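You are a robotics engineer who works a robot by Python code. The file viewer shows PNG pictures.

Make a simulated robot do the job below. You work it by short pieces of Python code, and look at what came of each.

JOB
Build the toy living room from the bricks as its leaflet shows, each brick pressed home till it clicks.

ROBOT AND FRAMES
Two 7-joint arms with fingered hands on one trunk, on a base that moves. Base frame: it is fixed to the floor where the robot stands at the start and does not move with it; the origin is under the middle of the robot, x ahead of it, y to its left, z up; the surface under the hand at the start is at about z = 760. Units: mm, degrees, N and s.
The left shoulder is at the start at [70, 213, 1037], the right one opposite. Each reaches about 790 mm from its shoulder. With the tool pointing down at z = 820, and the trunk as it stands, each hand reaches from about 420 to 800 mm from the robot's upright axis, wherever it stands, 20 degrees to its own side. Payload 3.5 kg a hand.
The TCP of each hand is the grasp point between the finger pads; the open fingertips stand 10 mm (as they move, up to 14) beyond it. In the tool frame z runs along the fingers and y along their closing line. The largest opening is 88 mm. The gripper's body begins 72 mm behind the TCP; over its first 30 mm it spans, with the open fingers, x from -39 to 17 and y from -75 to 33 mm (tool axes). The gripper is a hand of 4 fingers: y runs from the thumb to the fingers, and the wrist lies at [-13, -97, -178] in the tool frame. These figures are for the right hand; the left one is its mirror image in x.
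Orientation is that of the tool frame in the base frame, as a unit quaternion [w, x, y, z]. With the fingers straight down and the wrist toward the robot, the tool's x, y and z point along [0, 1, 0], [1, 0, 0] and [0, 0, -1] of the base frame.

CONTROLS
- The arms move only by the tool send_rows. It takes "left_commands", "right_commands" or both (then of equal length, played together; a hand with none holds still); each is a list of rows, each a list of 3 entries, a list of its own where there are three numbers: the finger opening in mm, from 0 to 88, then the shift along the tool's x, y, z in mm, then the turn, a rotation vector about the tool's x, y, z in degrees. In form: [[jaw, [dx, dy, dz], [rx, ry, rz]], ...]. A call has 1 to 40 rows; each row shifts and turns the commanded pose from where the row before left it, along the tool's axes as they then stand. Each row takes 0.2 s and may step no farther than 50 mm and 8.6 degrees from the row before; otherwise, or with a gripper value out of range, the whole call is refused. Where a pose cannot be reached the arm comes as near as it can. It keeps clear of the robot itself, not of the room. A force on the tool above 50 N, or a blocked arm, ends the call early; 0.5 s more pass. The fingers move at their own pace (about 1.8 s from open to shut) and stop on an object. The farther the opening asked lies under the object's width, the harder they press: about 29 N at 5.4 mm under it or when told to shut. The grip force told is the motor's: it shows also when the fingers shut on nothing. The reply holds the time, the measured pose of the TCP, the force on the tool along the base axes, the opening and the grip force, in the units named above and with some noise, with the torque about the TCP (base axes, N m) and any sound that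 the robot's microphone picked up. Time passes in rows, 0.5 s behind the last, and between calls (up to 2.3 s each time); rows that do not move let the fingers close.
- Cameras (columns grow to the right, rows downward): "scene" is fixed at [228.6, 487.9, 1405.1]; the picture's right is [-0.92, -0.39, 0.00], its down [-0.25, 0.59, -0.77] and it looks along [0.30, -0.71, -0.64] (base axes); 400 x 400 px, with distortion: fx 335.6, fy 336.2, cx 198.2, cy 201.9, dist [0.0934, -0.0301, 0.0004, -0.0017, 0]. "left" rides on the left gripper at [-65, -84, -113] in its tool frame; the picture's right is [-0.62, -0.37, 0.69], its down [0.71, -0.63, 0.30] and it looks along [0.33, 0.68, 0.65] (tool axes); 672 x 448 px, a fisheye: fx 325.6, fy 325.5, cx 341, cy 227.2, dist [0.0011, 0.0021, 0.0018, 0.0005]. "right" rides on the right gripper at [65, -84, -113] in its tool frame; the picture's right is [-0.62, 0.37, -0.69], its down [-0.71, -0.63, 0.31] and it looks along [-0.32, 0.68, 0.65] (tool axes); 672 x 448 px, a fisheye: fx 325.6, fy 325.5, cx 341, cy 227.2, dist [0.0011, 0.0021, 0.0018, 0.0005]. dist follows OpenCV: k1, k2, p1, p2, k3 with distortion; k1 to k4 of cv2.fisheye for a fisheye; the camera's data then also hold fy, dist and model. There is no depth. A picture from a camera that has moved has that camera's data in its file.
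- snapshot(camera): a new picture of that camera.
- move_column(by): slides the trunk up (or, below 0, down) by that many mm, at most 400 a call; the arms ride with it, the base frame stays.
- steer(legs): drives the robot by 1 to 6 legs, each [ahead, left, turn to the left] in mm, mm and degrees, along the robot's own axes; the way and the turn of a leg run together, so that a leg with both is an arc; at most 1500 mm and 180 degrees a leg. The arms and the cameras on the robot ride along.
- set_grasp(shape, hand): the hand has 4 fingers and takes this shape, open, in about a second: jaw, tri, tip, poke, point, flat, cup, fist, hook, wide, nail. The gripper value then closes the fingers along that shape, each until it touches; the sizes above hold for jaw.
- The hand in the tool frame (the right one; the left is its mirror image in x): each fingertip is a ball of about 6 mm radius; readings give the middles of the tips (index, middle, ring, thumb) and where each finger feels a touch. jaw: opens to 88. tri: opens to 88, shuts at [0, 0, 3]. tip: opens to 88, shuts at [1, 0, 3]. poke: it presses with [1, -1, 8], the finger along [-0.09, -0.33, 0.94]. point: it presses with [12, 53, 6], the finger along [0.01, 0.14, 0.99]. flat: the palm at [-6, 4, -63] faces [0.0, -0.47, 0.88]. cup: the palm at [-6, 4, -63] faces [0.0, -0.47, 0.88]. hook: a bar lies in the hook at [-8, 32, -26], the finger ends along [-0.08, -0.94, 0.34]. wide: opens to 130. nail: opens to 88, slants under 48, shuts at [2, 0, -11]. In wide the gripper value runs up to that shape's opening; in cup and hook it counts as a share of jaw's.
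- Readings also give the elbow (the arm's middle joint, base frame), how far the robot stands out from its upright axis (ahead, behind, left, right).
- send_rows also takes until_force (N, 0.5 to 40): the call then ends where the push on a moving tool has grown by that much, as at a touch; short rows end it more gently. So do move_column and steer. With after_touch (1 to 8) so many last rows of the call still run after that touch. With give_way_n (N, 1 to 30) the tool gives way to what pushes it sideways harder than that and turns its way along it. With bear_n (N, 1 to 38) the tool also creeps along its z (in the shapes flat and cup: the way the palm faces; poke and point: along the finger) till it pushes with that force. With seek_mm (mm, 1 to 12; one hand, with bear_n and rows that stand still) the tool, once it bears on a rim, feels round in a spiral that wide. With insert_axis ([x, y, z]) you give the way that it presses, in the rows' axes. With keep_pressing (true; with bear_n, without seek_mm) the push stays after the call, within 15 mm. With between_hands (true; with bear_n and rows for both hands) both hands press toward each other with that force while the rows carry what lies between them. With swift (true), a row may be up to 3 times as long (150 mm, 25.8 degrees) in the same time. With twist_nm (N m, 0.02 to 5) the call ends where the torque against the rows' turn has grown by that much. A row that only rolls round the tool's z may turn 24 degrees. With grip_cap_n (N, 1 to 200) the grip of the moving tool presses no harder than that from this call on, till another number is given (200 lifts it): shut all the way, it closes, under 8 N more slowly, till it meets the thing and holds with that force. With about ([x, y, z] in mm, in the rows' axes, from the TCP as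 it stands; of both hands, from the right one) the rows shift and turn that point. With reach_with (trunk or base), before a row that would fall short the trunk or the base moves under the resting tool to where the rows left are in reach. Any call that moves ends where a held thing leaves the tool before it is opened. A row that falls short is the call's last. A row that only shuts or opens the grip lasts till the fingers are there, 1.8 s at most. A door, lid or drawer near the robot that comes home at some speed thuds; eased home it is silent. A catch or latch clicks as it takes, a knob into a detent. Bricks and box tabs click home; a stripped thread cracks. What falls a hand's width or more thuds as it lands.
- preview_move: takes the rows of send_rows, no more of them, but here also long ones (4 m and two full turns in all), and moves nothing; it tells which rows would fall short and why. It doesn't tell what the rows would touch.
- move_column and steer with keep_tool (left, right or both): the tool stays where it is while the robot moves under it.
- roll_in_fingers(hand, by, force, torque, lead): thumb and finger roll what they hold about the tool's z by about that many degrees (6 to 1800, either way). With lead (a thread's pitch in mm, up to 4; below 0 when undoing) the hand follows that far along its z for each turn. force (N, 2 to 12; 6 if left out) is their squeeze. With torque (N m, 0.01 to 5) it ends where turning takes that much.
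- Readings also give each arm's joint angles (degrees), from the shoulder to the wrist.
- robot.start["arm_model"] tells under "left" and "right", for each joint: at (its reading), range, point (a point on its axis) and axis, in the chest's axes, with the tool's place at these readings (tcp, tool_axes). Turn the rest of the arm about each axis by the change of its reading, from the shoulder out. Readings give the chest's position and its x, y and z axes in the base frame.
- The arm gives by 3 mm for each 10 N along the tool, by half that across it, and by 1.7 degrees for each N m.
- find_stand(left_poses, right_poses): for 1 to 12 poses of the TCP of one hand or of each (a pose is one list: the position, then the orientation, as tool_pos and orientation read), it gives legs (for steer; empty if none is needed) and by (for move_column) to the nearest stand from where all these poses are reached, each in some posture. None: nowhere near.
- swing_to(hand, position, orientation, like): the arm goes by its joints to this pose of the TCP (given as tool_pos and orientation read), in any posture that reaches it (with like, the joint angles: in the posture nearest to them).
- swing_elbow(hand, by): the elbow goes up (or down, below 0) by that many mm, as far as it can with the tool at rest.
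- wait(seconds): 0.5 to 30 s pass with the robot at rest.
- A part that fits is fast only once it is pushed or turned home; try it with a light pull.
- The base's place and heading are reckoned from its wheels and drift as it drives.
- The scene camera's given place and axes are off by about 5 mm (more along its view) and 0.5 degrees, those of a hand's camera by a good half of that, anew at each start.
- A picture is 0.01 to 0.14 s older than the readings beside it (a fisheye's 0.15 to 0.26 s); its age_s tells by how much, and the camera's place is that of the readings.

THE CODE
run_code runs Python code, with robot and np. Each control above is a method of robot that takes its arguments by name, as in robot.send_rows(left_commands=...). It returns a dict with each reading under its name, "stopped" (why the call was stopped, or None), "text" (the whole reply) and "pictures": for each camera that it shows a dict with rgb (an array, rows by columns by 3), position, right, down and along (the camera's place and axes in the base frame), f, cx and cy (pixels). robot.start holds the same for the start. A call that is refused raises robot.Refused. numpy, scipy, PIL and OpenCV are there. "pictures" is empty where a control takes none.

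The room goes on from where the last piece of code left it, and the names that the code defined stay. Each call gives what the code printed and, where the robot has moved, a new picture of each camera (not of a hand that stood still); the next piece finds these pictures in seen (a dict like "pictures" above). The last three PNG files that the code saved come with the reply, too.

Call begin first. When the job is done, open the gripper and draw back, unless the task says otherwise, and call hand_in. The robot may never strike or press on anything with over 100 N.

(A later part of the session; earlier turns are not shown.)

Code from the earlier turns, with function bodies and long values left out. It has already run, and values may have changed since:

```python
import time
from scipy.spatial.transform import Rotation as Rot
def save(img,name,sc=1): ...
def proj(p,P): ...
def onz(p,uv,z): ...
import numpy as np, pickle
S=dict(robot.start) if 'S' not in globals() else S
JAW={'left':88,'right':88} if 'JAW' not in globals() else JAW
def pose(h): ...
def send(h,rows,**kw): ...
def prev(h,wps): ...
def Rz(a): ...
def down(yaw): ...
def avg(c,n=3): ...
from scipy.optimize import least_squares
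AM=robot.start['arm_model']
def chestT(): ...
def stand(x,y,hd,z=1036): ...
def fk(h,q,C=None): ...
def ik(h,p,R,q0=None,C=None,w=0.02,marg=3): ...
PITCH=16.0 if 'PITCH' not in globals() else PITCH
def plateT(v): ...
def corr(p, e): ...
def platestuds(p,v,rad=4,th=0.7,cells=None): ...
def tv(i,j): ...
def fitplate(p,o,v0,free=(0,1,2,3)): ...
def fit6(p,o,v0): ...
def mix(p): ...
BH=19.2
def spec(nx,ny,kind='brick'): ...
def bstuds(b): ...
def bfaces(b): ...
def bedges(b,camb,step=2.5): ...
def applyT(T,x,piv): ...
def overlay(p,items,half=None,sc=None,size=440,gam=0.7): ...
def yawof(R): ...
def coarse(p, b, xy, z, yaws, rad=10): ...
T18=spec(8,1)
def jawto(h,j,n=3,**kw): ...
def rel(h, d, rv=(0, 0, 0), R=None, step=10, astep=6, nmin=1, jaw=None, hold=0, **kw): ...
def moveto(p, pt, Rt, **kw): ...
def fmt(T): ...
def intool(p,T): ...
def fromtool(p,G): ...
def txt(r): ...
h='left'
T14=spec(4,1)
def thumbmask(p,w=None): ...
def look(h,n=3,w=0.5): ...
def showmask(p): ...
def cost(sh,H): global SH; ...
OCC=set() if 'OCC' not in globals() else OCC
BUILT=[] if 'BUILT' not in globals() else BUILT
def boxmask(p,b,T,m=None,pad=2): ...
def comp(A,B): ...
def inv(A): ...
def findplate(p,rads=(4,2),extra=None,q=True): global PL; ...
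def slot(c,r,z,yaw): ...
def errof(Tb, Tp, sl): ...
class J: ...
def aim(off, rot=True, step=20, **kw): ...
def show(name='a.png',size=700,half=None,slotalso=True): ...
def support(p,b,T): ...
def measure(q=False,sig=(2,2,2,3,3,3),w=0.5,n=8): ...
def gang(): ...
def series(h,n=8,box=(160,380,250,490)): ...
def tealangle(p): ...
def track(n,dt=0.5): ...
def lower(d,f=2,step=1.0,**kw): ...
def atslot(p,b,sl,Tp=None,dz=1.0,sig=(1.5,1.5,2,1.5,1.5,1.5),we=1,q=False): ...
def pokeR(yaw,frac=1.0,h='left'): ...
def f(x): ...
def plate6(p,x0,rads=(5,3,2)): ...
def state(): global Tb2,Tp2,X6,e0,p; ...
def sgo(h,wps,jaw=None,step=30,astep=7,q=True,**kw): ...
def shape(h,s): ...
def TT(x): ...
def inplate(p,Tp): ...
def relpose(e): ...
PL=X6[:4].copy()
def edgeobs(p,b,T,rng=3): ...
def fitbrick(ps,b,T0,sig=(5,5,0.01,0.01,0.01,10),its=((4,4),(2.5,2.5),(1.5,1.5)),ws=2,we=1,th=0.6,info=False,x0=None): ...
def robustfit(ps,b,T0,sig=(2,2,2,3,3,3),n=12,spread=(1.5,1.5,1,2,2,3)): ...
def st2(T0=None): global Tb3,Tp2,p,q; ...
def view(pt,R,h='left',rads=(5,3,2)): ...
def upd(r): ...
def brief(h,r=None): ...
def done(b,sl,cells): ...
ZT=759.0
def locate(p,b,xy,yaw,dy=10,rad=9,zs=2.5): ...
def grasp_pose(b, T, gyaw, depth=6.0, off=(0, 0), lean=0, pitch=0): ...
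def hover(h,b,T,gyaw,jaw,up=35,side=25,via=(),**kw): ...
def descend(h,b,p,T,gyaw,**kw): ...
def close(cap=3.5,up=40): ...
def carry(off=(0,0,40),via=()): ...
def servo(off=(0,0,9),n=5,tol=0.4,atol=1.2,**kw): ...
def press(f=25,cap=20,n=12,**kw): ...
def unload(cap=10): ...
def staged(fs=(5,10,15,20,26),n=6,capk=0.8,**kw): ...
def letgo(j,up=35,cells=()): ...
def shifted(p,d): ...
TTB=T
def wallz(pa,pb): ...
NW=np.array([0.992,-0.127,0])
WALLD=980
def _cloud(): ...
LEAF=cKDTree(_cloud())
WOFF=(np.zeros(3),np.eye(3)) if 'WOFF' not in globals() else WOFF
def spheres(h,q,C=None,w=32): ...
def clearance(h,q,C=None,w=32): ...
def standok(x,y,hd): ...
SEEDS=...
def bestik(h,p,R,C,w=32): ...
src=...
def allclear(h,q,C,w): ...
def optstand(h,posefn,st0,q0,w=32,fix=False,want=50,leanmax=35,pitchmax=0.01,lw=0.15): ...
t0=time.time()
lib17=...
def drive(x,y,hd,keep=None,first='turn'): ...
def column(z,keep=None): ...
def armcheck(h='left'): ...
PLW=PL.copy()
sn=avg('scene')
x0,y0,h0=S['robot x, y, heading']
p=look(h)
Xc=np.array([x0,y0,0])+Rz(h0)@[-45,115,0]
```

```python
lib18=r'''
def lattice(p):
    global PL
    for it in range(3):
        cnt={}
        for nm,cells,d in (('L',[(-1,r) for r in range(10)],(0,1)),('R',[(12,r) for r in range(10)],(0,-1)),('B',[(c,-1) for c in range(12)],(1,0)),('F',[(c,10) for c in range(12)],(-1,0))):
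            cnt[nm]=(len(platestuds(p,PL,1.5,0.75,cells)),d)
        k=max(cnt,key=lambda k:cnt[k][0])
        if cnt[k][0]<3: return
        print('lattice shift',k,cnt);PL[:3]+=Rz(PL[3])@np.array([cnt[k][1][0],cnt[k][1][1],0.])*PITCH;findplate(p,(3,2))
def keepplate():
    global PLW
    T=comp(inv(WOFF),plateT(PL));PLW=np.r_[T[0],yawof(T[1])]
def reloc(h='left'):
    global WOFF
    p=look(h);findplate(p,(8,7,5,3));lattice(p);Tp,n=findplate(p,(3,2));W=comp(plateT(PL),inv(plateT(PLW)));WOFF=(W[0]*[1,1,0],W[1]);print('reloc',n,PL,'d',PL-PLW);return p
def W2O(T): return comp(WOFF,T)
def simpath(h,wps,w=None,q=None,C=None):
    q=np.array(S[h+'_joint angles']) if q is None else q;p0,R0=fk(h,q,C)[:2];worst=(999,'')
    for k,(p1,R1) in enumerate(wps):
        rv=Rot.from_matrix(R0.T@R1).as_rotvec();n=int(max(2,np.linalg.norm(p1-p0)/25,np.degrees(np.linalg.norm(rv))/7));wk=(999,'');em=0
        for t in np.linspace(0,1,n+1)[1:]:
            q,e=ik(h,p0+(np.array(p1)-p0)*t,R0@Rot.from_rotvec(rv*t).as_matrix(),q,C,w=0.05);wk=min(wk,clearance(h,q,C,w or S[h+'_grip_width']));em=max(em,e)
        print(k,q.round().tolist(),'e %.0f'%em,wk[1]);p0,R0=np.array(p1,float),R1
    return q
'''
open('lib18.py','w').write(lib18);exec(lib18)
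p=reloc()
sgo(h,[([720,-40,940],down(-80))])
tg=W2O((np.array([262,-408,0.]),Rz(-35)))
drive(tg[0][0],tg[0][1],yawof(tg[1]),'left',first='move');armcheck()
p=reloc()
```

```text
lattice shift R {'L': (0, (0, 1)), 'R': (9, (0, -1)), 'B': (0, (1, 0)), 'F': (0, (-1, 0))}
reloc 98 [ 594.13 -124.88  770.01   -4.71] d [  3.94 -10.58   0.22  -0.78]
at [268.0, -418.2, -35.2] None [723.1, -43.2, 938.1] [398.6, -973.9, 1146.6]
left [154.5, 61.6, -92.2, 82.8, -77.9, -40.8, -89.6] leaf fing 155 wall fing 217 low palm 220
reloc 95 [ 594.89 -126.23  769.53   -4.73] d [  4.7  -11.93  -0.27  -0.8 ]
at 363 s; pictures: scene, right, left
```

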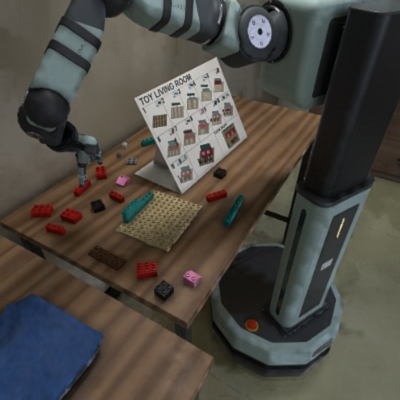

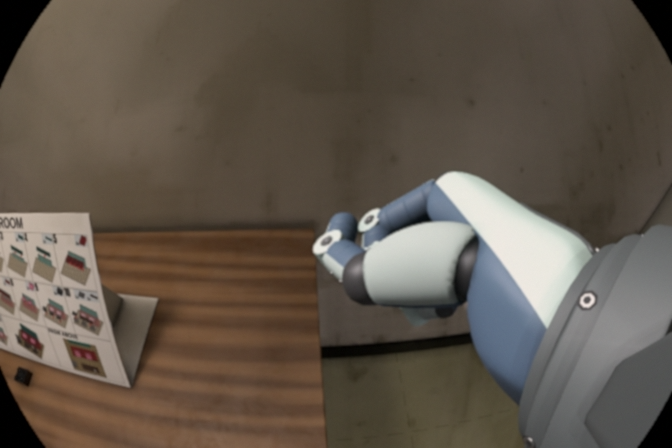

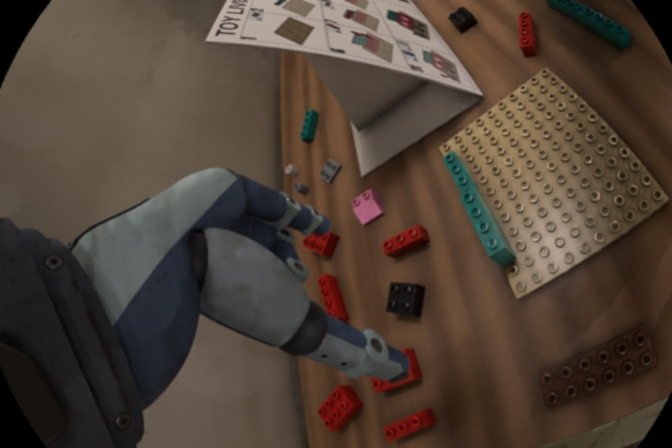

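```python
Tt=W2O(TTB);Tt,I=robustfit([p],T14,Tt,sig=(6,6,0.5,0.01,0.01,4),n=6,spread=(3,3,0,0,0,2));print(fmt(Tt),I['s'])
pt,R=grasp_pose(T14,Tt,180,lean=10)
def wpt(x,y,z): return WOFF[0]+WOFF[1]@np.array([x,y,z],float)
wps=[(wpt(800,-130,900),R),(wpt(825,-280,860),R),(wpt(826,-400,830),R),(pt+[0,0,45],R),(pt,R)]
print(prev(h,wps));q=simpath(h,wps)
print(bestik(h,pt,R,chestT(),80))
```

```text
[ 822.56 -472.66  759.34] yaw 59.46 tilt [-0.  0.] 49.550144802313774
every row is in reach
left fingertips at the last pose, as now bent (base frame): [[798.0, -511.0, 772.0], [821.0, -470.0, 816.0], [834.0, -474.0, 825.0], [844.0, -433.0, 774.0]]
0 [129.0, 58.0, -51.0, 75.0, -68.0, -51.0, -113.0] e 0 leaf fing 94 wall wrist 111 low palm 182
1 [116.0, 42.0, -32.0, 84.0, -57.0, -35.0, -110.0] e 0 leaf fing 60 wall wrist 67 low palm 142
2 [108.0, 30.0, -17.0, 84.0, -50.0, -25.0, -103.0] e 0 leaf fore 69 wall wrist 51 low palm 112
3 [105.0, 25.0, -11.0, 82.0, -46.0, -22.0, -98.0] e 0 leaf cam 56 wall wrist 48 low palm 102
4 [96.0, 25.0, -7.0, 74.0, -46.0, -21.0, -98.0] e 0 leaf cam 46 wall wrist 48 low palm 57
(np.float64(31.19839245587923), array([  97.04,   32.47,    4.32,   76.67,  -32.17,  -25.44, -107.37]), 'leaf cam 46 wall wrist 48 low palm 57')
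at 363 s; pictures: scene
```

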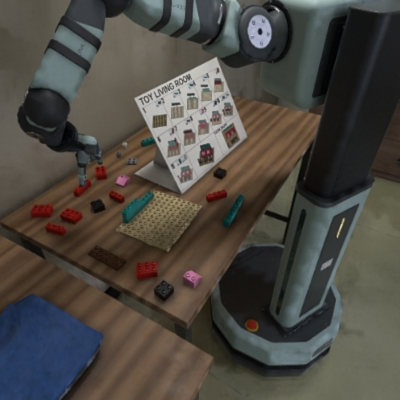

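```python
def safego(h,wps,minc=22,step=15,f=5,**kw):
    for p1,R1 in wps:
        p0,R0=pose(h);n=int(max(1,np.ceil(np.linalg.norm(np.array(p1)-p0)/70)));rv=Rot.from_matrix(R0.T@R1).as_rotvec()
        for t in np.linspace(0,1,n+1)[1:]:
            w_=(p0+(np.array(p1)-p0)*t,R0@Rot.from_rotvec(rv*t).as_matrix())
            q,e=ik(h,*w_,w=0.05);c=clearance(h,q,w=S[h+'_grip_width'])
            if c[0]<minc: raise RuntimeError('clearance '+c[1])
            sgo(h,[w_],step=step,astep=5,until_force=f,**kw)
        armcheck(h)
safego(h,wps[:3])
p=look(h);Tt,I=robustfit([p],T14,Tt,sig=(4,4,2,0.01,0.01,4),n=4);print(fmt(Tt),I['s'],I['ns'])
save(overlay(p,[(T14,Tt)],size=500),'a.png')
```

```text
left [132.4, 57.3, -52.8, 76.5, -64.6, -51.9, -115.4] leaf fing 94 wall wrist 113 low palm 183
left [118.9, 43.3, -30.9, 86.5, -52.6, -36.5, -113.3] leaf fing 59 wall wrist 69 low palm 144
left [109.7, 32.5, -15.4, 85.4, -46.1, -26.4, -105.3] leaf fing 69 wall wrist 50 low palm 113
[ 820.8  -471.1   760.24] yaw 59.44 tilt [0. 0.] 85.03308780344803 [4]
at 384 s; pictures: scene, left, a.png
```

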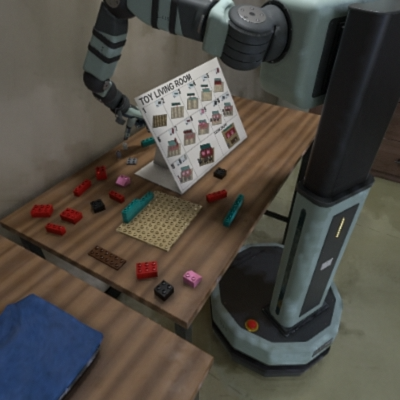

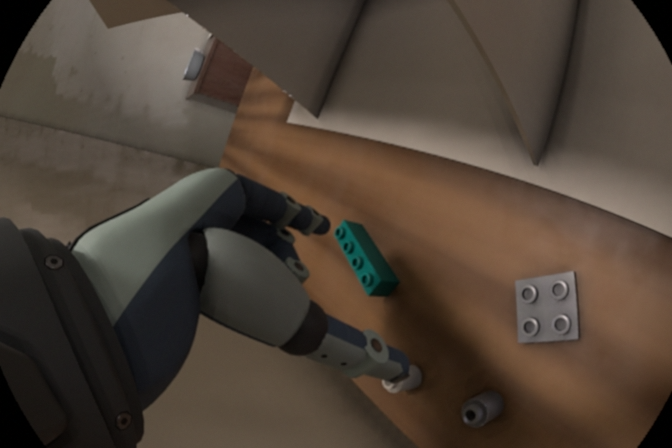

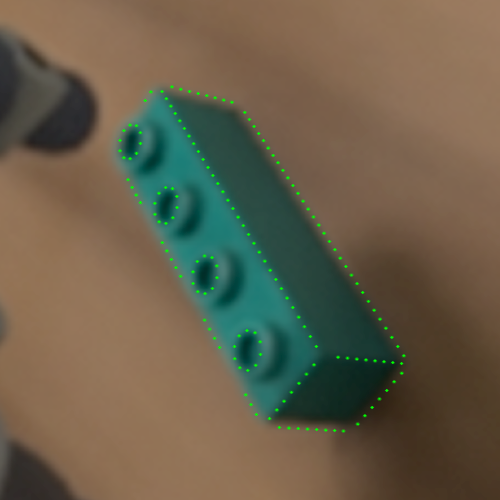

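```python
P22=spec(2,2,'plate');RND=spec(1,1,'round')
WB={}
def remember(n,b,T): WB[n]=(b,comp(inv(WOFF),T));print(n,fmt(WB[n][1]))
X=onz(p,(547,307),ZT+8);T=locate(p,P22,X[:2],20,dy=45,rad=6);remember('gplate',P22,T)
X=onz(p,(471,413),ZT+23.7);print('grey round',X,comp(inv(WOFF),(X,np.eye(3)))[0])
print(S['left_fingertips'])
safego(h,[(pt+[0,0,40],R)])
p=look(h,w=1);Tt,I=robustfit([p],T14,Tt,sig=(4,4,2,0.01,0.01,4),n=3);print(fmt(Tt),I['s'],I['ns'])
descend(h,T14,p,Tt,180,lean=10,depth=7);armcheck()
```

```text
found [ 816.1  -339.24  757.03] yaw 22.03 tilt [ 0. -0.] c 0.65 [4] [54] med 0.08 s 62
gplate [ 814.37 -324.18  757.03] yaw 22.84 tilt [ 0. -0.]
grey round [ 874.03 -350.46  782.7 ] [ 872.46 -334.59  782.7 ]
[[0.8, 44.5, 4.0], [7.3, -3.5, -39.0], [20.7, -6.4, -45.9], [0.4, -46.1, 2.1]]
left [105.6, 26.8, -8.6, 82.6, -43.1, -22.5, -100.4] leaf cam 55 wall wrist 49 low palm 100
[ 820.79 -472.11  759.63] yaw 59.66 tilt [0. 0.] 78.21869456422533 [4]
above [ 820.88 -471.74  759.93] yaw 59.66 tilt [-0.  0.] [4] s 61
down [ 821.76 -472.39  759.2 ] yaw 59.74 tilt [0. 0.] [3] s 52 G [-0.86 -0.73 15.41]
left [97.2, 27.3, -5.7, 76.7, -43.5, -20.8, -100.7] leaf cam 41 wall wrist 53 low palm 57
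at 391 s; pictures: scene, left
```

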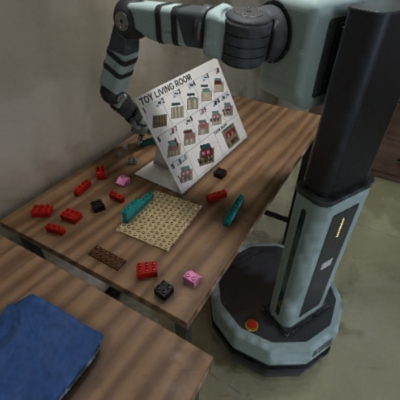

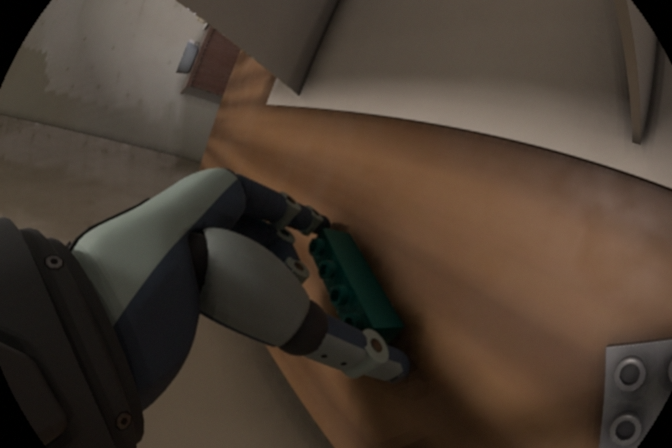

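```python
g=J.G[0]+J.G[1]@[0,0,12.2];print(g)
d=J.p['tool'][1]@[g[0]-0.5,0,0];d[2]=0
if np.linalg.norm(d)>0.7: rel(h,d);J.G=(J.G[0]-J.p['tool'][1].T@d,J.G[1])
close(4,45);armcheck()
```

```text
[ 1.25 -0.7   3.39]
left t 393.9 pos [820.6, -472.3, 775.4] F [-0.1, 0.6, -0.1] w 71.6 g 3.3 touch [[-2.8, 30.9, -5.1], None, None, [0.1, -33.0, 2.4]] 
left t 396.6 pos [819.8, -475.0, 819.3] F [-0.8, -0.3, 1.0] w 71.0 g 4.2 touch [[-2.1, 32.2, -5.4], None, None, [0.1, -32.2, 3.2]] 
held G [-1.93  0.41 15.89] [-10.99   0.13  -1.03] [3] s 59
left [106.6, 26.5, -9.6, 83.9, -43.4, -21.8, -100.2] leaf cam 53 wall wrist 51 low palm 103
at 397 s; pictures: scene, left, a.png
```

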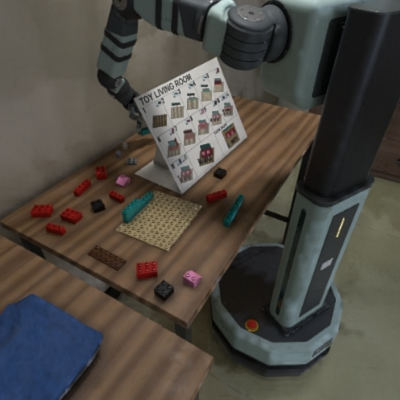

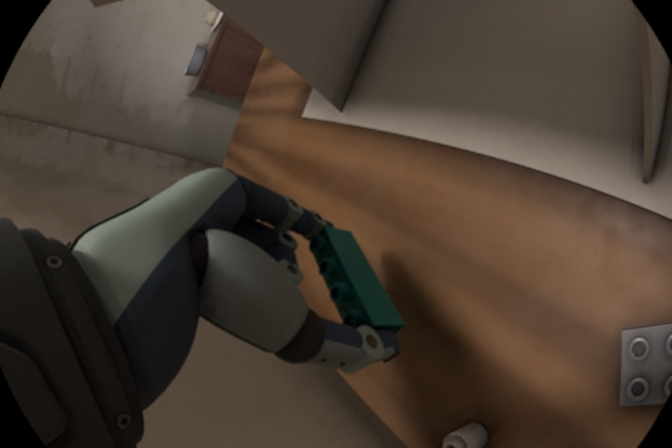

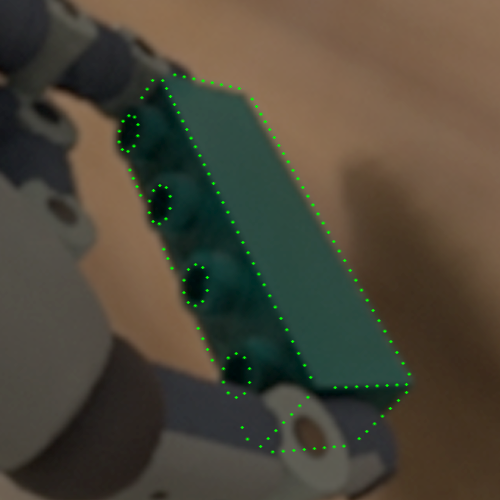

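```python
safego(h,[(wpt(826,-400,835),R),(wpt(822,-280,865),R),(wpt(790,-130,900),R),(wpt(690,-60,900),down(-80))])
keepplate()
tg=W2O((np.array([120,-310,0.]),Rz(-35)))
drive(tg[0][0],tg[0][1],-35,'left',first='move')
tg=W2O((np.array([20,-255,0.]),Rz(0)))
drive(tg[0][0],tg[0][1],yawof(tg[1]),'left',first='move');armcheck();armcheck('right')
p=reloc();print(S['left_touch'],S['left_elbow'])
```

```text
left [111.0, 32.8, -16.1, 86.7, -45.9, -26.1, -106.0] leaf fore 69 wall wrist 55 low palm 118
left [119.7, 42.7, -31.8, 87.4, -53.1, -35.9, -113.1] leaf fing 60 wall wrist 72 low palm 148
left [132.1, 56.7, -54.6, 78.7, -65.3, -50.8, -117.4] leaf fing 92 wall wrist 120 low palm 183
left [146.8, 61.1, -86.1, 94.2, -71.2, -34.6, -101.9] leaf fing 128 wall fing 241 low palm 184
at [113.3, -316.3, -35.2] None [694.5, -69.9, 901.4] [247.8, -869.6, 1148.0]
  >> t=431.2 cut short: leg 2
at [21.7, -255.0, -10.0] None [694.1, -64.6, 900.7] [377.8, -702.4, 1146.8]
left [87.9, 28.2, 26.2, 26.2, -28.2, -64.8, -72.5] leaf fing 133 wall fing 245 low palm 183
right [160.4, 31.0, -52.7, 100.0, -69.2, -31.6, 3.2] leaf fing 254 wall fing 442 low upper 391
lattice shift L {'L': (5, (0, 1)), 'R': (0, (0, -1)), 'B': (0, (1, 0)), 'F': (0, (-1, 0))}
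reloc 99 [ 589.68 -116.64  770.33   -4.03] d [-0.51 -2.34  0.8  -0.11]
None [409.9, 22.9, 1163.6]
at 432 s; pictures: scene, right, left
```

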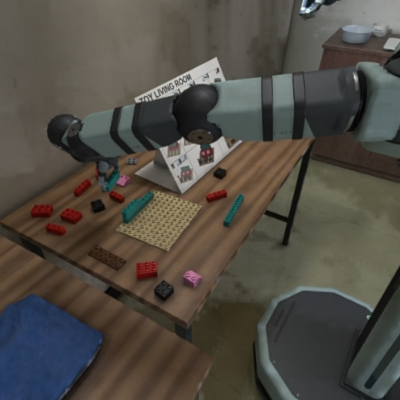

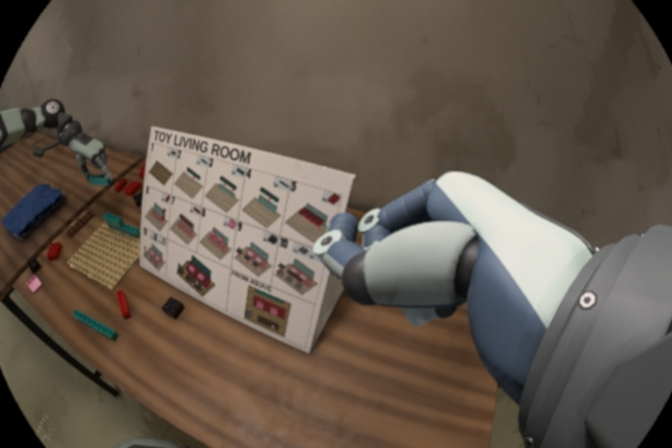

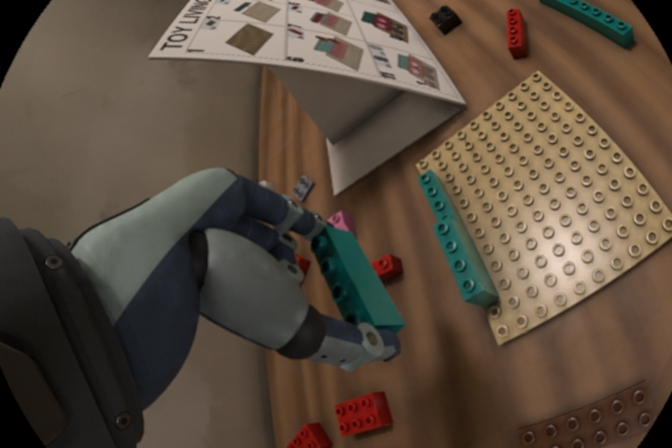

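```python
src=open('lib12.py').read().replace("if k not in r: S[k]=None","if k not in r and 'taken' not in r: S[k]=None").replace("KNOWN=set(robot.start)|{","KNOWN=set(robot.start)|{'taken',")
open('lib12.py','w').write(src);exec(src)
def setdown(xy,yaw,jaw,via=()):
    h=J.h;T=(np.array([xy[0],xy[1],ZT+25.]),Rz(yaw));sgo(h,list(via)+[comp(T,inv(J.G))],step=20,astep=6)
    p=look(h);Tb,I=robustfit([p],J.b,fromtool(p,J.G),sig=(2,2,2,4,4,4),n=4);J.G=intool(p,Tb);print('held',fmt(Tb),'s %.0f'%I['s'])
    moveto(p,*comp((T[0]-[0,0,19],T[1]),inv(J.G)),step=6,until_force=3)
    r=rel(h,[0,0,-12],step=1,until_force=1.5);brief(h,r)
    jawto(h,jaw,2);rel(h,[0,0,35],step=6);return (T[0]-[0,0,25],T[1])
T=setdown((475,-90),115,82,via=[([560,-60,880],down(-70))])
armcheck()
shape(h,'tri')
p=hover(h,T14,T,-90,32,up=45)
T=locate(p,T14,T[0][:2],115)
save(overlay(p,[(T14,T)],size=400),'a.png')
```

```text
held [472.92 -87.44 782.74] yaw 115.35 tilt [ 1.48 -1.15] s 57
left t 439.6 pos [473.8, -92.5, 774.9] F [0.5, 0.3, 1.0] w 70.8 g 3.9 touch [[-0.7, 33.1, -3.1], None, None, [-0.2, -31.1, 3.6]] STOP stopped in row 10 (left hand): the force
left [110.6, 26.4, -10.6, 115.0, -39.4, 17.3, -94.1] leaf fing 133 wall fing 444 low palm 92
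found [473.4  -90.98 759.32] yaw 115.66 tilt [-0.  0.] c 0.82 [4] [78] med 0.10 s 85
at 448 s; pictures: scene, left, a.png
```

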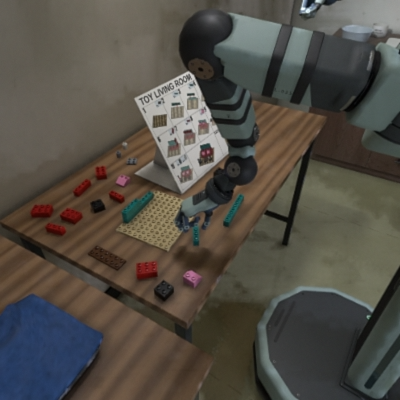

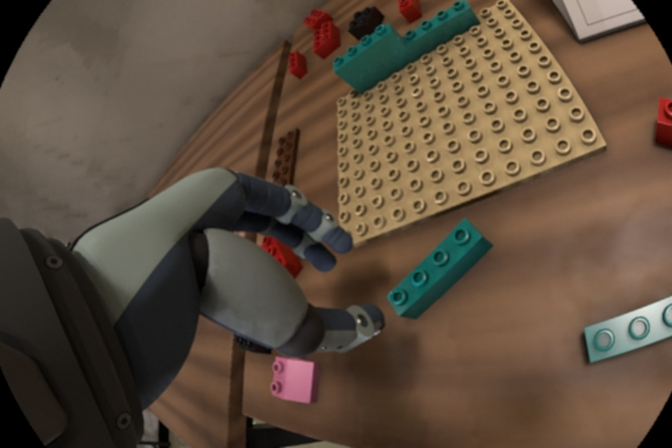

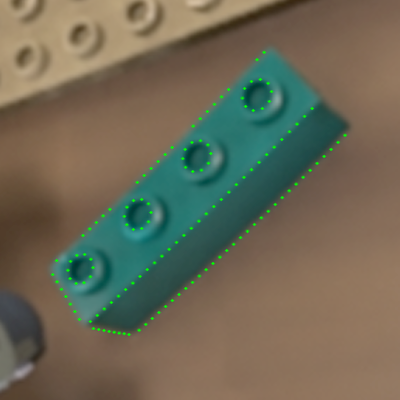

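```python
lib19=r'''
def nudge(off,gain=0.8,again=0.7,**kw):
    # partial correction toward slot+off
    off=np.array(off,float);d=(off-J.e[0])*[gain,gain,1];rv=-J.e[1]*again
    B=comp(inv(J.Tp),J.Tb);Tt=comp(J.Tp,(B[0]+d,Rot.from_rotvec(np.radians(rv)).as_matrix()@B[1]))
    r=moveto(J.p,*comp(Tt,inv(J.G)),step=5,until_force=3,**kw)
    if r['stopped']: brief(J.h,r)
    return r
def servo(off=(0,0,9),n=5,tol=0.5,atol=1.3,**kw):
    off=np.array(off,float)
    for i in range(n+1):
        d=J.e[0]-off
        if i and np.abs(d[:2]).max()<tol and abs(d[2])<1.2 and np.abs(J.e[1]).max()<atol: return True
        if i==n: return False
        nudge(off,1.0 if i==0 else 0.7,1.0 if i==0 else 0.7);measure(n=4,**kw)
'''
open('lib19.py','w').write(lib19);exec(lib19)
descend(h,T14,p,T,-90);close()
J.sl=slot(7.5,0,BH,90)
carry((0,-3,45),via=[([540,-100,870],down(5))]);measure(n=4)
aim([0,-2.5,28]);measure(n=4)
nudge([0,-2.2,9],1,1);measure(n=4)
print(servo((0,-0.3,8.5)))
show(size=600);armcheck()
```

```text
above [473.78 -90.53 759.57] yaw 115.67 tilt [-0.  0.] [3] s 64
down [473.22 -91.64 759.45] yaw 115.59 tilt [-0.  0.] [3] s 54 G [-0.   -2.82 15.53]
left t 454.3 pos [476.5, -91.1, 775.3] F [0.9, 0.0, 0.6] w 11.7 g 3.6 touch [[-6.8, 6.2, 3.4], [8.0, 6.5, 3.4], None, [0.4, -8.6, 3.6]] 
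left t 456.7 pos [475.0, -91.1, 815.7] F [-0.7, 0.3, -0.3] w 11.6 g 3.6 touch [[-7.6, 5.6, 2.5], [6.9, 6.3, 2.9], None, [-1.0, -9.7, 2.8]] 
held G [ 0.46 -1.93 17.01] [0.7  0.15 0.67] [2] s 51
err [-0.24 -3.09 43.64] [0.67 1.32 2.4 ] | G [ 0.06 -2.06 16.84] [1.07 1.39 2.98] ns [2] [51] med 0.12 s 49 np 54
err [ 0.52 -2.58 28.03] [-2.24  0.33 -1.91] | G [ 0.11 -1.86 17.36] [-1.28  1.64  0.77] ns [2] [47] med 0.11 s 49 np 46
err [ 0.62 -2.92  9.22] [ 0.2  -0.1  -1.03] | G [ 0.21 -1.77 17.36] [-1.01  1.62  0.24] ns [2] [52] med 0.10 s 43 np 49
err [0.3  0.42 8.66] [ 2.4  -1.39  1.64] | G [ 0.46 -1.68 17.3 ] [1.28 0.01 1.61] ns [2] [52] med 0.15 s 43 np 48
err [-0.34  0.    9.43] [ 1.09 -0.93  0.94] | G [ 0.4  -1.94 16.96] [ 1.58 -0.12  2.01] ns [2] [53] med 0.15 s 45 np 50
True
left [101.1, 17.7, 25.2, 80.2, 17.8, 17.0, -17.3] leaf cam 75 wall palm 258 low palm 93
at 465 s; pictures: scene, left, a.png
```

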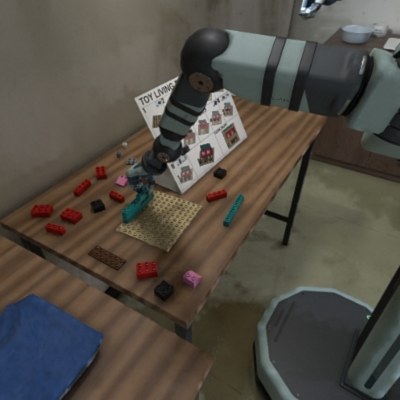

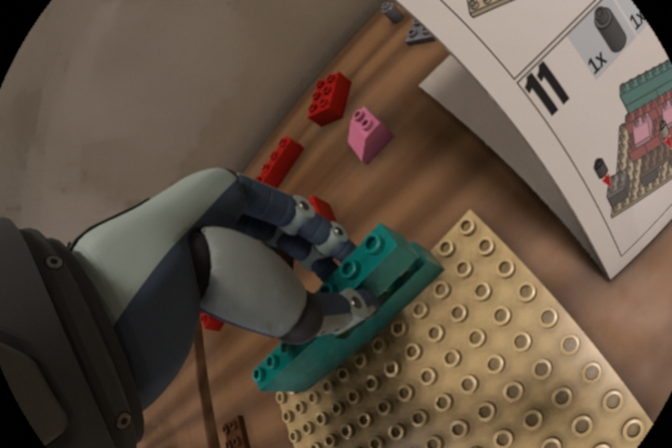

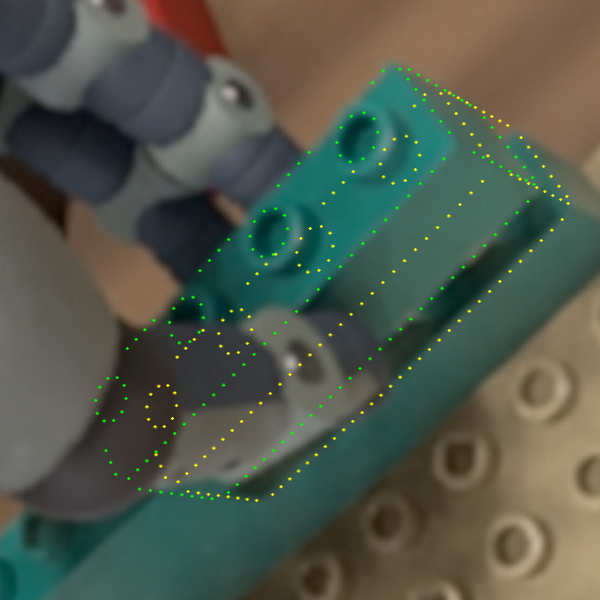

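```python
def seat(d=10,maxh=4.1,fs=(5,10,15,20,26)):
    r=lower(d,2);measure(n=4);e=J.e
    if e[0][2]<maxh and np.abs(e[0][:2]).max()<1.3 and np.abs(e[1]).max()<3:
        ok=staged(fs);print('CLICK' if ok else 'no click');measure(n=3);return ok
    print('not engaged');show(size=600);return False
ok=seat()
```

```text
left t 467.8 pos [661.4, -152.8, 804.0] F [-0.1, 0.4, 0.6] w 12.1 g 3.3 touch [[-6.9, 5.6, 2.4], [7.2, 5.9, 3.4], None, [-1.0, -9.0, 1.6]] STOP stopped in row 9 (left hand): the force 
err [0.46 0.2  2.99] [0.63 1.55 0.57] | G [ 0.45 -2.15 16.75] [1.25 1.8  1.41] ns [2] [49] med 0.14 s 39 np 47
left t 469.7 pos [661.9, -152.9, 803.5] F [-0.2, -1.0, 5.3] w 12.0 g 6.1 touch [[-6.4, 6.0, 3.2], [7.7, 5.6, 2.7], None, [0.3, -9.6, 3.2]] 
left t 471.1 pos [662.1, -153.8, 801.5] F [-0.2, 0.6, 9.2] w 12.0 g 7.8 touch [[-8.1, 6.2, 2.7], [7.5, 5.6, 2.7], None, [0.0, -10.2, 1.6]] 
  >> t=472.7 heard: click
left t 472.7 pos [662.6, -153.0, 797.6] F [-3.2, 1.1, 14.9] w 12.9 g 11.8 touch [[-6.8, 4.7, 3.2], [7.0, 4.6, 3.2], None, [0.0, -10.3, 2.5]] 
CLICK
err [-0.23  0.04 -0.16] [0.13 1.45 0.43] | G [ 0.52 -3.67 13.2 ] [0.99 2.18 1.26] ns [2] [42] med 0.15 s 33 np 47
at 473 s; pictures: scene, left
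```

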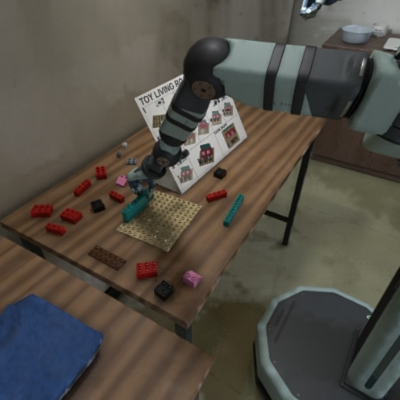

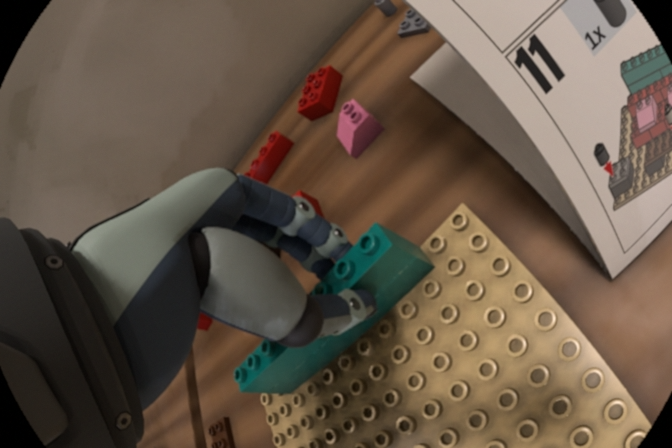

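```python
letgo(26)
T=W2O((np.array([413.4,-221,ZT]),Rz(88.7)))
p=hover(h,T18,T,-90,32,up=45,via=[([540,-150,880],down(0))])
T=locate(p,T18,T[0][:2],88.7,dy=5,rad=7);save(overlay(p,[(T18,T)],size=500),'b.png');armcheck()
```

```text
left t 474.9 pos [661.9, -153.6, 800.1] F [1.2, 0.5, 2.3] w 11.2 g 6.6 touch [[-7.9, 5.9, 3.6], [8.1, 6.2, 2.8], None, [-0.9, -8.7, 2.0]] 
left t 476.7 pos [661.1, -154.1, 800.2] F [-0.1, 0.3, 0.2] w 24.9 g 0.0 touch None 
found [ 411.92 -221.71  758.96] yaw 88.65 tilt [-0. -0.] c 0.55 [6] [137] med 0.15 s 137
left [102.8, -1.9, 33.0, 127.8, 61.6, 48.8, 47.5] leaf fing 148 wall fing 495 low palm 100
at 482 s; pictures: scene, left, b.png
```

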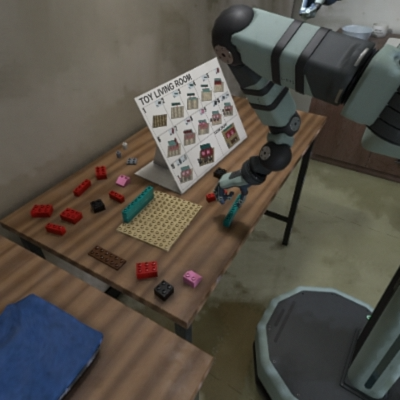

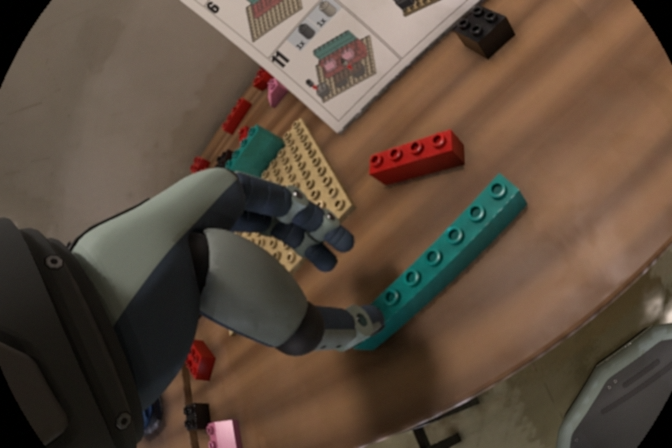

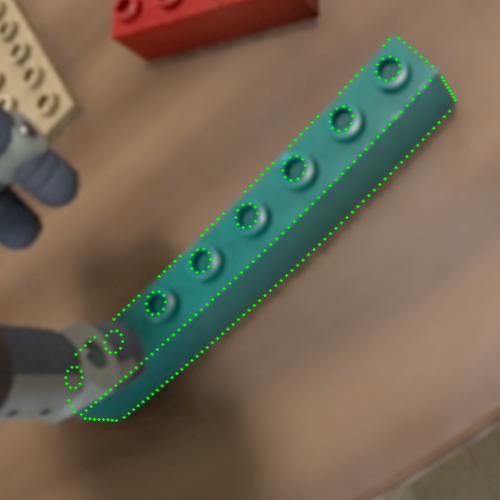

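```python
descend(h,T18,p,T,-90,depth=6.5);close()
J.sl=slot(5.5,0,2*BH,90)
carry((0,0,35),via=[([470,-130,880],down(0))]);measure(n=4)
aim([0,0,18]);measure(n=4)
print(servo((0,0,9),atol=0.8))
show(size=600);armcheck()
```

```text
above [ 411.87 -222.62  758.31] yaw 88.63 tilt [ 0. -0.] [5] s 94
down [ 412.56 -220.62  758.74] yaw 88.79 tilt [ 0. -0.] [6] s 85 G [-0.35 -1.44 15.61]
left t 487.4 pos [413.8, -221.4, 774.2] F [0.0, -0.1, 0.6] w 10.9 g 3.6 touch [[-6.7, 5.9, 3.5], [7.0, 5.9, 3.1], None, [-0.1, -8.7, 3.5]] 
left t 489.9 pos [412.9, -221.6, 814.9] F [-0.4, 0.5, -0.4] w 10.9 g 3.3 touch [[-7.2, 6.6, 3.7], [8.0, 5.6, 3.2], None, [0.6, -9.1, 3.5]] 
held G [ 0.3  -1.82 15.73] [ 1.42  0.13 -1.1 ] [5] s 90
err [ 0.57 -0.77 33.85] [ 0.24 -1.32  0.63] | G [-0.14 -1.64 15.77] [ 1.28 -1.05 -0.69] ns [5] [81] med 0.11 s 93 np 59
err [-0.62  1.16 17.58] [-0.03  0.2  -0.24] | G [-0.21 -1.77 15.66] [ 1.17 -0.96 -0.82] ns [5] [81] med 0.12 s 90 np 59
err [ 0.15 -0.51  8.74] [-0.49 -0.08  0.25] | G [-0.24 -1.78 15.63] [ 1.13 -1.06 -0.82] ns [5] [81] med 0.12 s 89 np 57
err [-0.32 -0.51  9.25] [-0.02  0.23  0.23] | G [-0.23 -1.81 15.63] [ 1.14 -0.97 -0.82] ns [5] [81] med 0.13 s 89 np 58
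err [-0.49  0.3   8.81] [ 0.26 -0.14 -0.3 ] | G [-0.25 -1.85 15.6 ] [ 1.14 -0.9  -0.84] ns [5] [82] med 0.13 s 89 np 58
True
left [104.7, 23.1, 25.4, 82.3, 18.6, 13.6, -20.3] leaf cam 96 wall palm 258 low palm 111
at 499 s; pictures: scene, left, a.png
```

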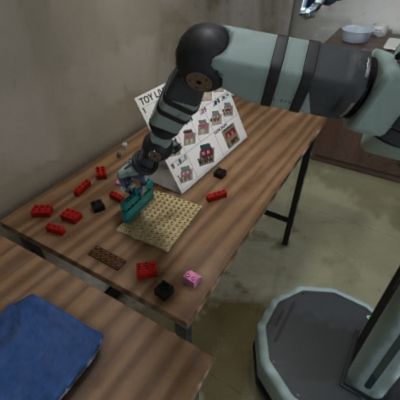

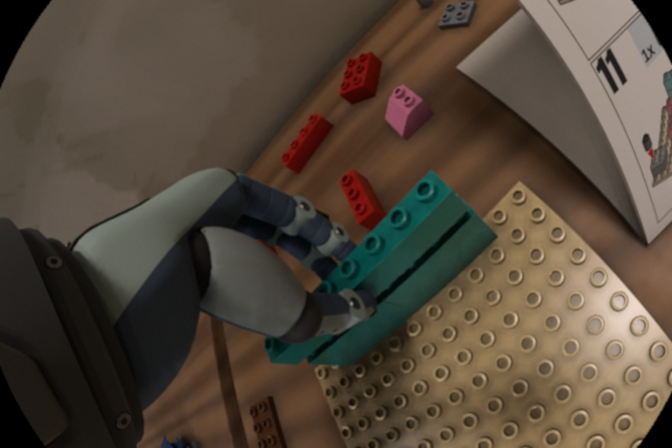

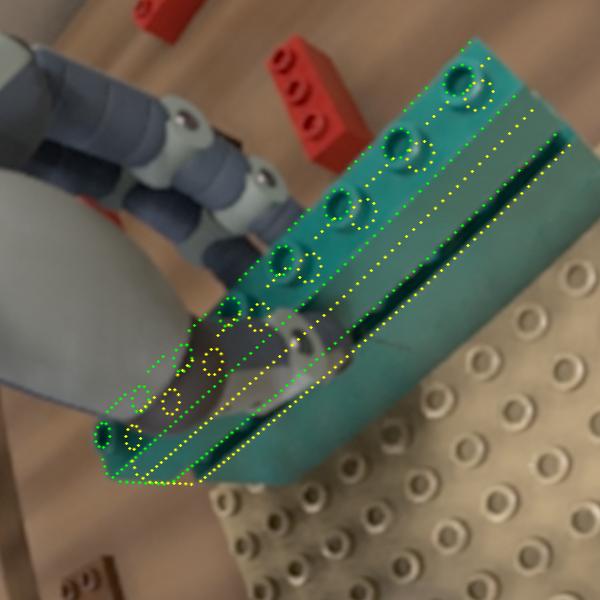

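```python
lib20=r'''
def staged(fs=(5,10,15,20,26),n=6,capk=0.8,ff=-0.4,k=0.35,cap=True):
    h=J.h;F=np.zeros(3)
    for i,f in enumerate(fs):
        R=pose(h)[1];ax=R.T@[0,0,-1.];d=np.clip(F*[1,1,0]*k,-1.2,1.2)+(R[:,1]*[1,1,0]*ff if i else 0)
        rows=[[JAW[h],[float(v) for v in R.T@d/2],[0,0,0]]]*2+[[JAW[h],[0,0,0],[0,0,0]]]*(n-2)
        r=send(h,rows,bear_n=f,insert_axis=[float(v) for v in ax],**({'grip_cap_n':max(6,capk*f)} if cap else {}));brief(h,r)
        F=np.array(r.get(h+'_mean force',r[h+'_contact_force']))
        if 'click' in r['text']: return True
    return False
def seat(d=10,maxh=4.1,fs=(5,10,15,20,26),**kw):
    r=lower(d,2);measure(n=4);e=J.e
    if e[0][2]<maxh and np.abs(e[0][:2]).max()<1.3 and np.abs(e[1]).max()<3:
        ok=staged(fs,**kw);print('CLICK' if ok else 'no click');measure(n=3);return ok
    print('not engaged');show(size=600);return False
def letgo(j,up=35,cells=()):
    h=J.h;unload(7);r=jawto(h,j,2);brief(h,r);rel(h,[0,0,up],step=6);done(J.b,J.sl,cells)
def done(b,sl,cells):
    BUILT.append((b,sl));OCC.update(cells)
'''
open('lib20.py','w').write(lib20);exec(lib20)
rel(h,[0.4,-0.2,0])
ok=seat(fs=(5,10,14,18,22,26,29))
```

```text
left t 501.4 pos [663.9, -120.0, 824.5] F [0.1, 0.4, 0.7] w 10.1 g 2.8 touch [[-6.5, 5.8, 4.0], [7.0, 6.3, 3.2], None, [-0.7, -8.8, 2.2]] STOP stopped in row 9 (left hand): the force 
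err [ 0.1  -0.14  4.03] [ 0.02 -1.11 -0.55] | G [-0.19 -1.52 15.41] [ 0.9  -1.9  -0.97] ns [5] [82] med 0.09 s 83 np 58
left t 503.3 pos [663.8, -122.4, 822.7] F [0.4, 1.0, 4.3] w 11.4 g 6.4 touch [[-6.4, 6.9, 3.7], [8.0, 7.1, 3.4], None, [1.2, -9.3, 2.4]] 
left t 504.7 pos [663.2, -121.2, 819.8] F [-1.0, 0.9, 10.1] w 11.8 g 7.8 touch [[-6.9, 6.3, 2.7], [7.9, 6.7, 3.7], None, [0.6, -9.7, 2.5]] 
left t 506.1 pos [663.5, -120.8, 819.5] F [-0.4, 0.5, 13.1] w 11.8 g 11.3 touch [[-7.3, 6.5, 2.8], [7.1, 7.3, 3.2], None, [1.6, -9.1, 2.5]] 
left t 507.5 pos [663.1, -120.8, 818.2] F [0.8, 1.3, 16.9] w 11.1 g 14.3 touch [[-6.5, 7.2, 2.9], [8.0, 7.1, 2.9], None, [1.3, -9.1, 1.8]] 
left t 508.9 pos [663.1, -121.3, 815.0] F [-2.9, 0.1, 22.2] w 11.2 g 17.4 touch [[-6.9, 6.1, 3.2], [7.8, 7.1, 1.9], None, [0.7, -8.2, 1.6]] 
  >> t=510.3 heard: click
left t 510.3 pos [665.0, -121.2, 814.5] F [0.0, 2.5, 26.2] w 11.0 g 21.6 touch [[-8.2, 4.7, 3.0], [5.9, 6.1, 1.0], None, [0.4, -10.4, 2.3]] 
CLICK
err [ 0.19 -0.19  0.14] [ 0.26  0.76 -0.22] | G [-0.23 -2.8  10.33] [ 1.34  1.01 -0.9 ] ns [5] [64] med 0.15 s 61 np 55
at 511 s; pictures: scene, left
```

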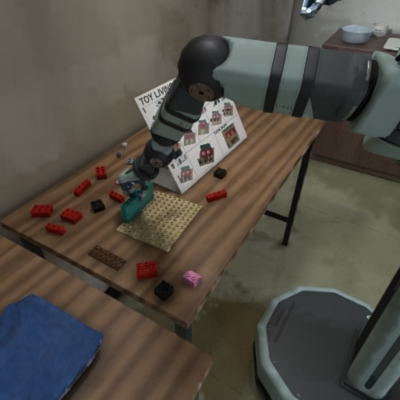

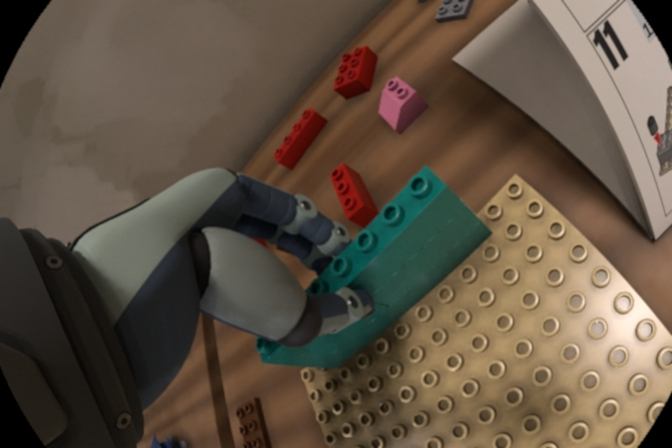

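```python
letgo(26)
R23=spec(3,2)
T=W2O((np.array([535,66,ZT]),Rz(32)))
sgo(h,[([580,0,880],down(15))]);shape(h,'tip')
p=hover(h,R23,T,0,48,up=45,side=30)
T=locate(p,R23,T[0][:2],32,dy=10,rad=9);save(overlay(p,[(R23,T)],size=500),'b.png');armcheck();print(S['left_fingertips'])
```

```text
left t 512.6 pos [660.6, -121.3, 816.8] F [-0.4, 0.4, 0.2] w 12.3 g 6.8 touch [[-7.0, 6.6, 2.9], [7.6, 6.4, 2.5], None, [-0.3, -10.1, 1.5]] 
left t 514.3 pos [660.7, -120.3, 815.6] F [0.3, 0.3, 0.0] w 25.7 g 0.1 touch None 
found [533.19  61.14 758.37] yaw 31.37 tilt [ 0. -0.] c 0.81 [6] [56] med 0.07 s 80
left [118.9, 51.0, 10.0, 112.1, 31.0, 38.2, -0.6] leaf cam 267 wall fing 428 low palm 103
[[0.2, 30.1, 3.1], [7.4, -3.2, -38.7], [20.6, -5.6, -46.6], [0.5, -29.9, 2.8]]
at 521 s; pictures: scene, left, b.png
```

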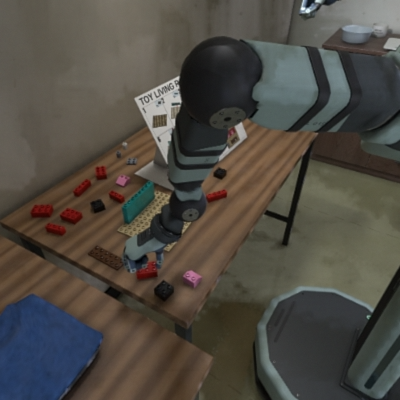

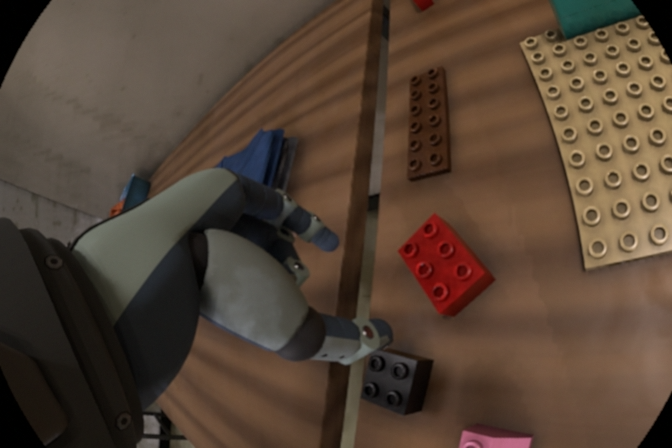

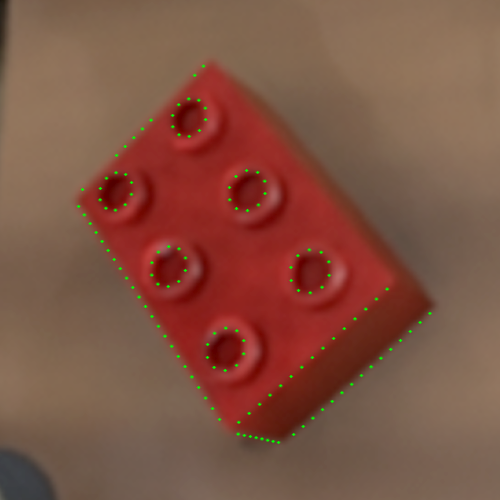

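```python
jawto(h,52,2)
descend(h,R23,p,T,0,depth=-4.5)
close(5,30);print(S['left_fingertips'])
```

```text
above [532.58  61.12 758.52] yaw 31.46 tilt [-0. -0.] [5] s 90
down [533.38  62.27 759.31] yaw 31.61 tilt [-0. -0.] [5] s 81 G [-0.22 -2.13 25.71]
left t 527.5 pos [535.1, 62.1, 787.3] F [-0.7, 0.8, 7.6] w 32.4 g 5.1 touch [[2.0, 22.1, 9.0], None, None, [1.6, -23.8, 7.7]] 
  >> t=529.4 stopped in row 3 (left hand): the held thing left the tool; the commanded pose is now the measured one
left t 530.3 pos [534.1, 62.8, 814.2] F [0.9, -1.0, 0.2] w 0.0 g 5.4 touch None 
held G [-2.29  0.12 28.65] [2.23 5.27 9.05] [0] s 25
[[-1.9, 2.4, 3.6], [6.8, -2.5, -42.2], [20.8, -6.1, -49.7], [-0.1, -5.6, 3.6]]
at 531 s; pictures: scene, left, a.png
```

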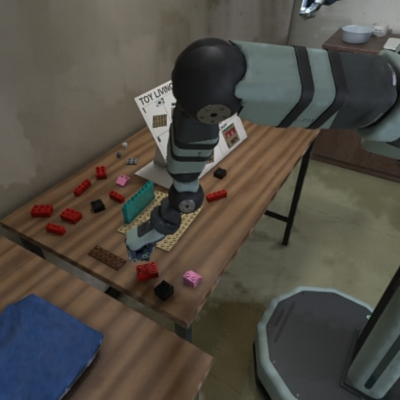

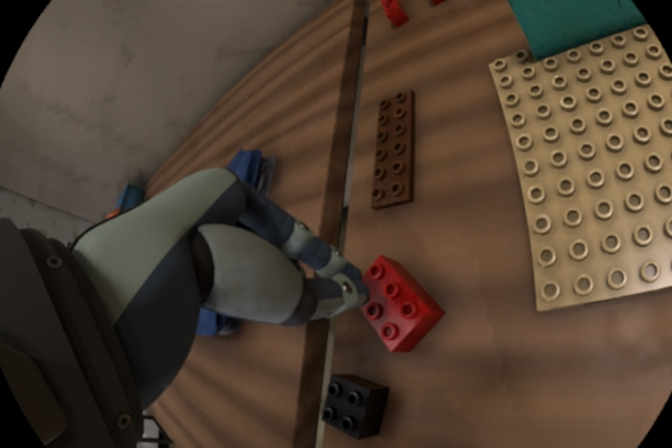

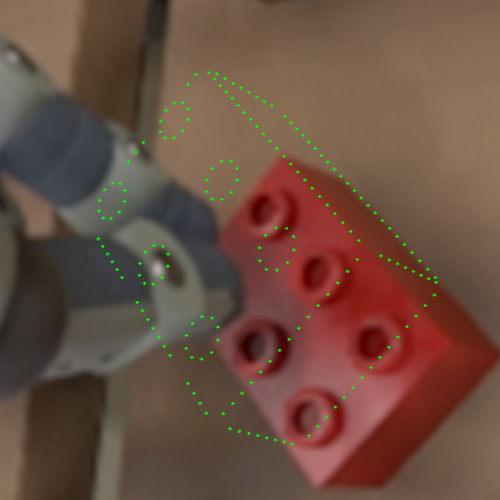

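```python
jawto(h,62,2)
p=hover(h,R23,T,0,62,up=40,side=25)
T=locate(p,R23,T[0][:2],31.5,dy=10,rad=7)
descend(h,R23,p,T,0,depth=4.5)
close(4,35);print(S['left_fingertips'])
```

```text
found [530.41  64.5  758.2 ] yaw 39.23 tilt [-0. -0.] c 0.83 [6] [54] med 0.10 s 77
above [529.68  64.23 758.99] yaw 39.54 tilt [-0. -0.] [6] s 92
down [530.11  65.22 759.37] yaw 39.31 tilt [ 0. -0.] [5] s 79 G [ 0.84 -0.36 17.99]
left t 540.0 pos [531.0, 64.8, 777.5] F [-0.3, 0.5, 0.2] w 44.0 g 4.1 touch [[0.3, 21.0, 2.9], None, None, [-0.5, -27.3, 2.7]] 
left t 542.4 pos [529.9, 65.2, 811.8] F [-0.5, -0.3, 0.0] w 44.0 g 4.8 touch [[0.7, 21.1, 3.2], None, None, [-1.3, -27.2, 3.6]] 
held G [ 0.71 -2.95 17.8 ] [ 0.09 -0.22 -0.3 ] [5] s 69
[[0.3, 24.9, 4.1], [7.2, -2.7, -45.4], [21.1, -5.3, -51.7], [-0.4, -31.1, 2.7]]
at 543 s; pictures: scene, left, a.png
```

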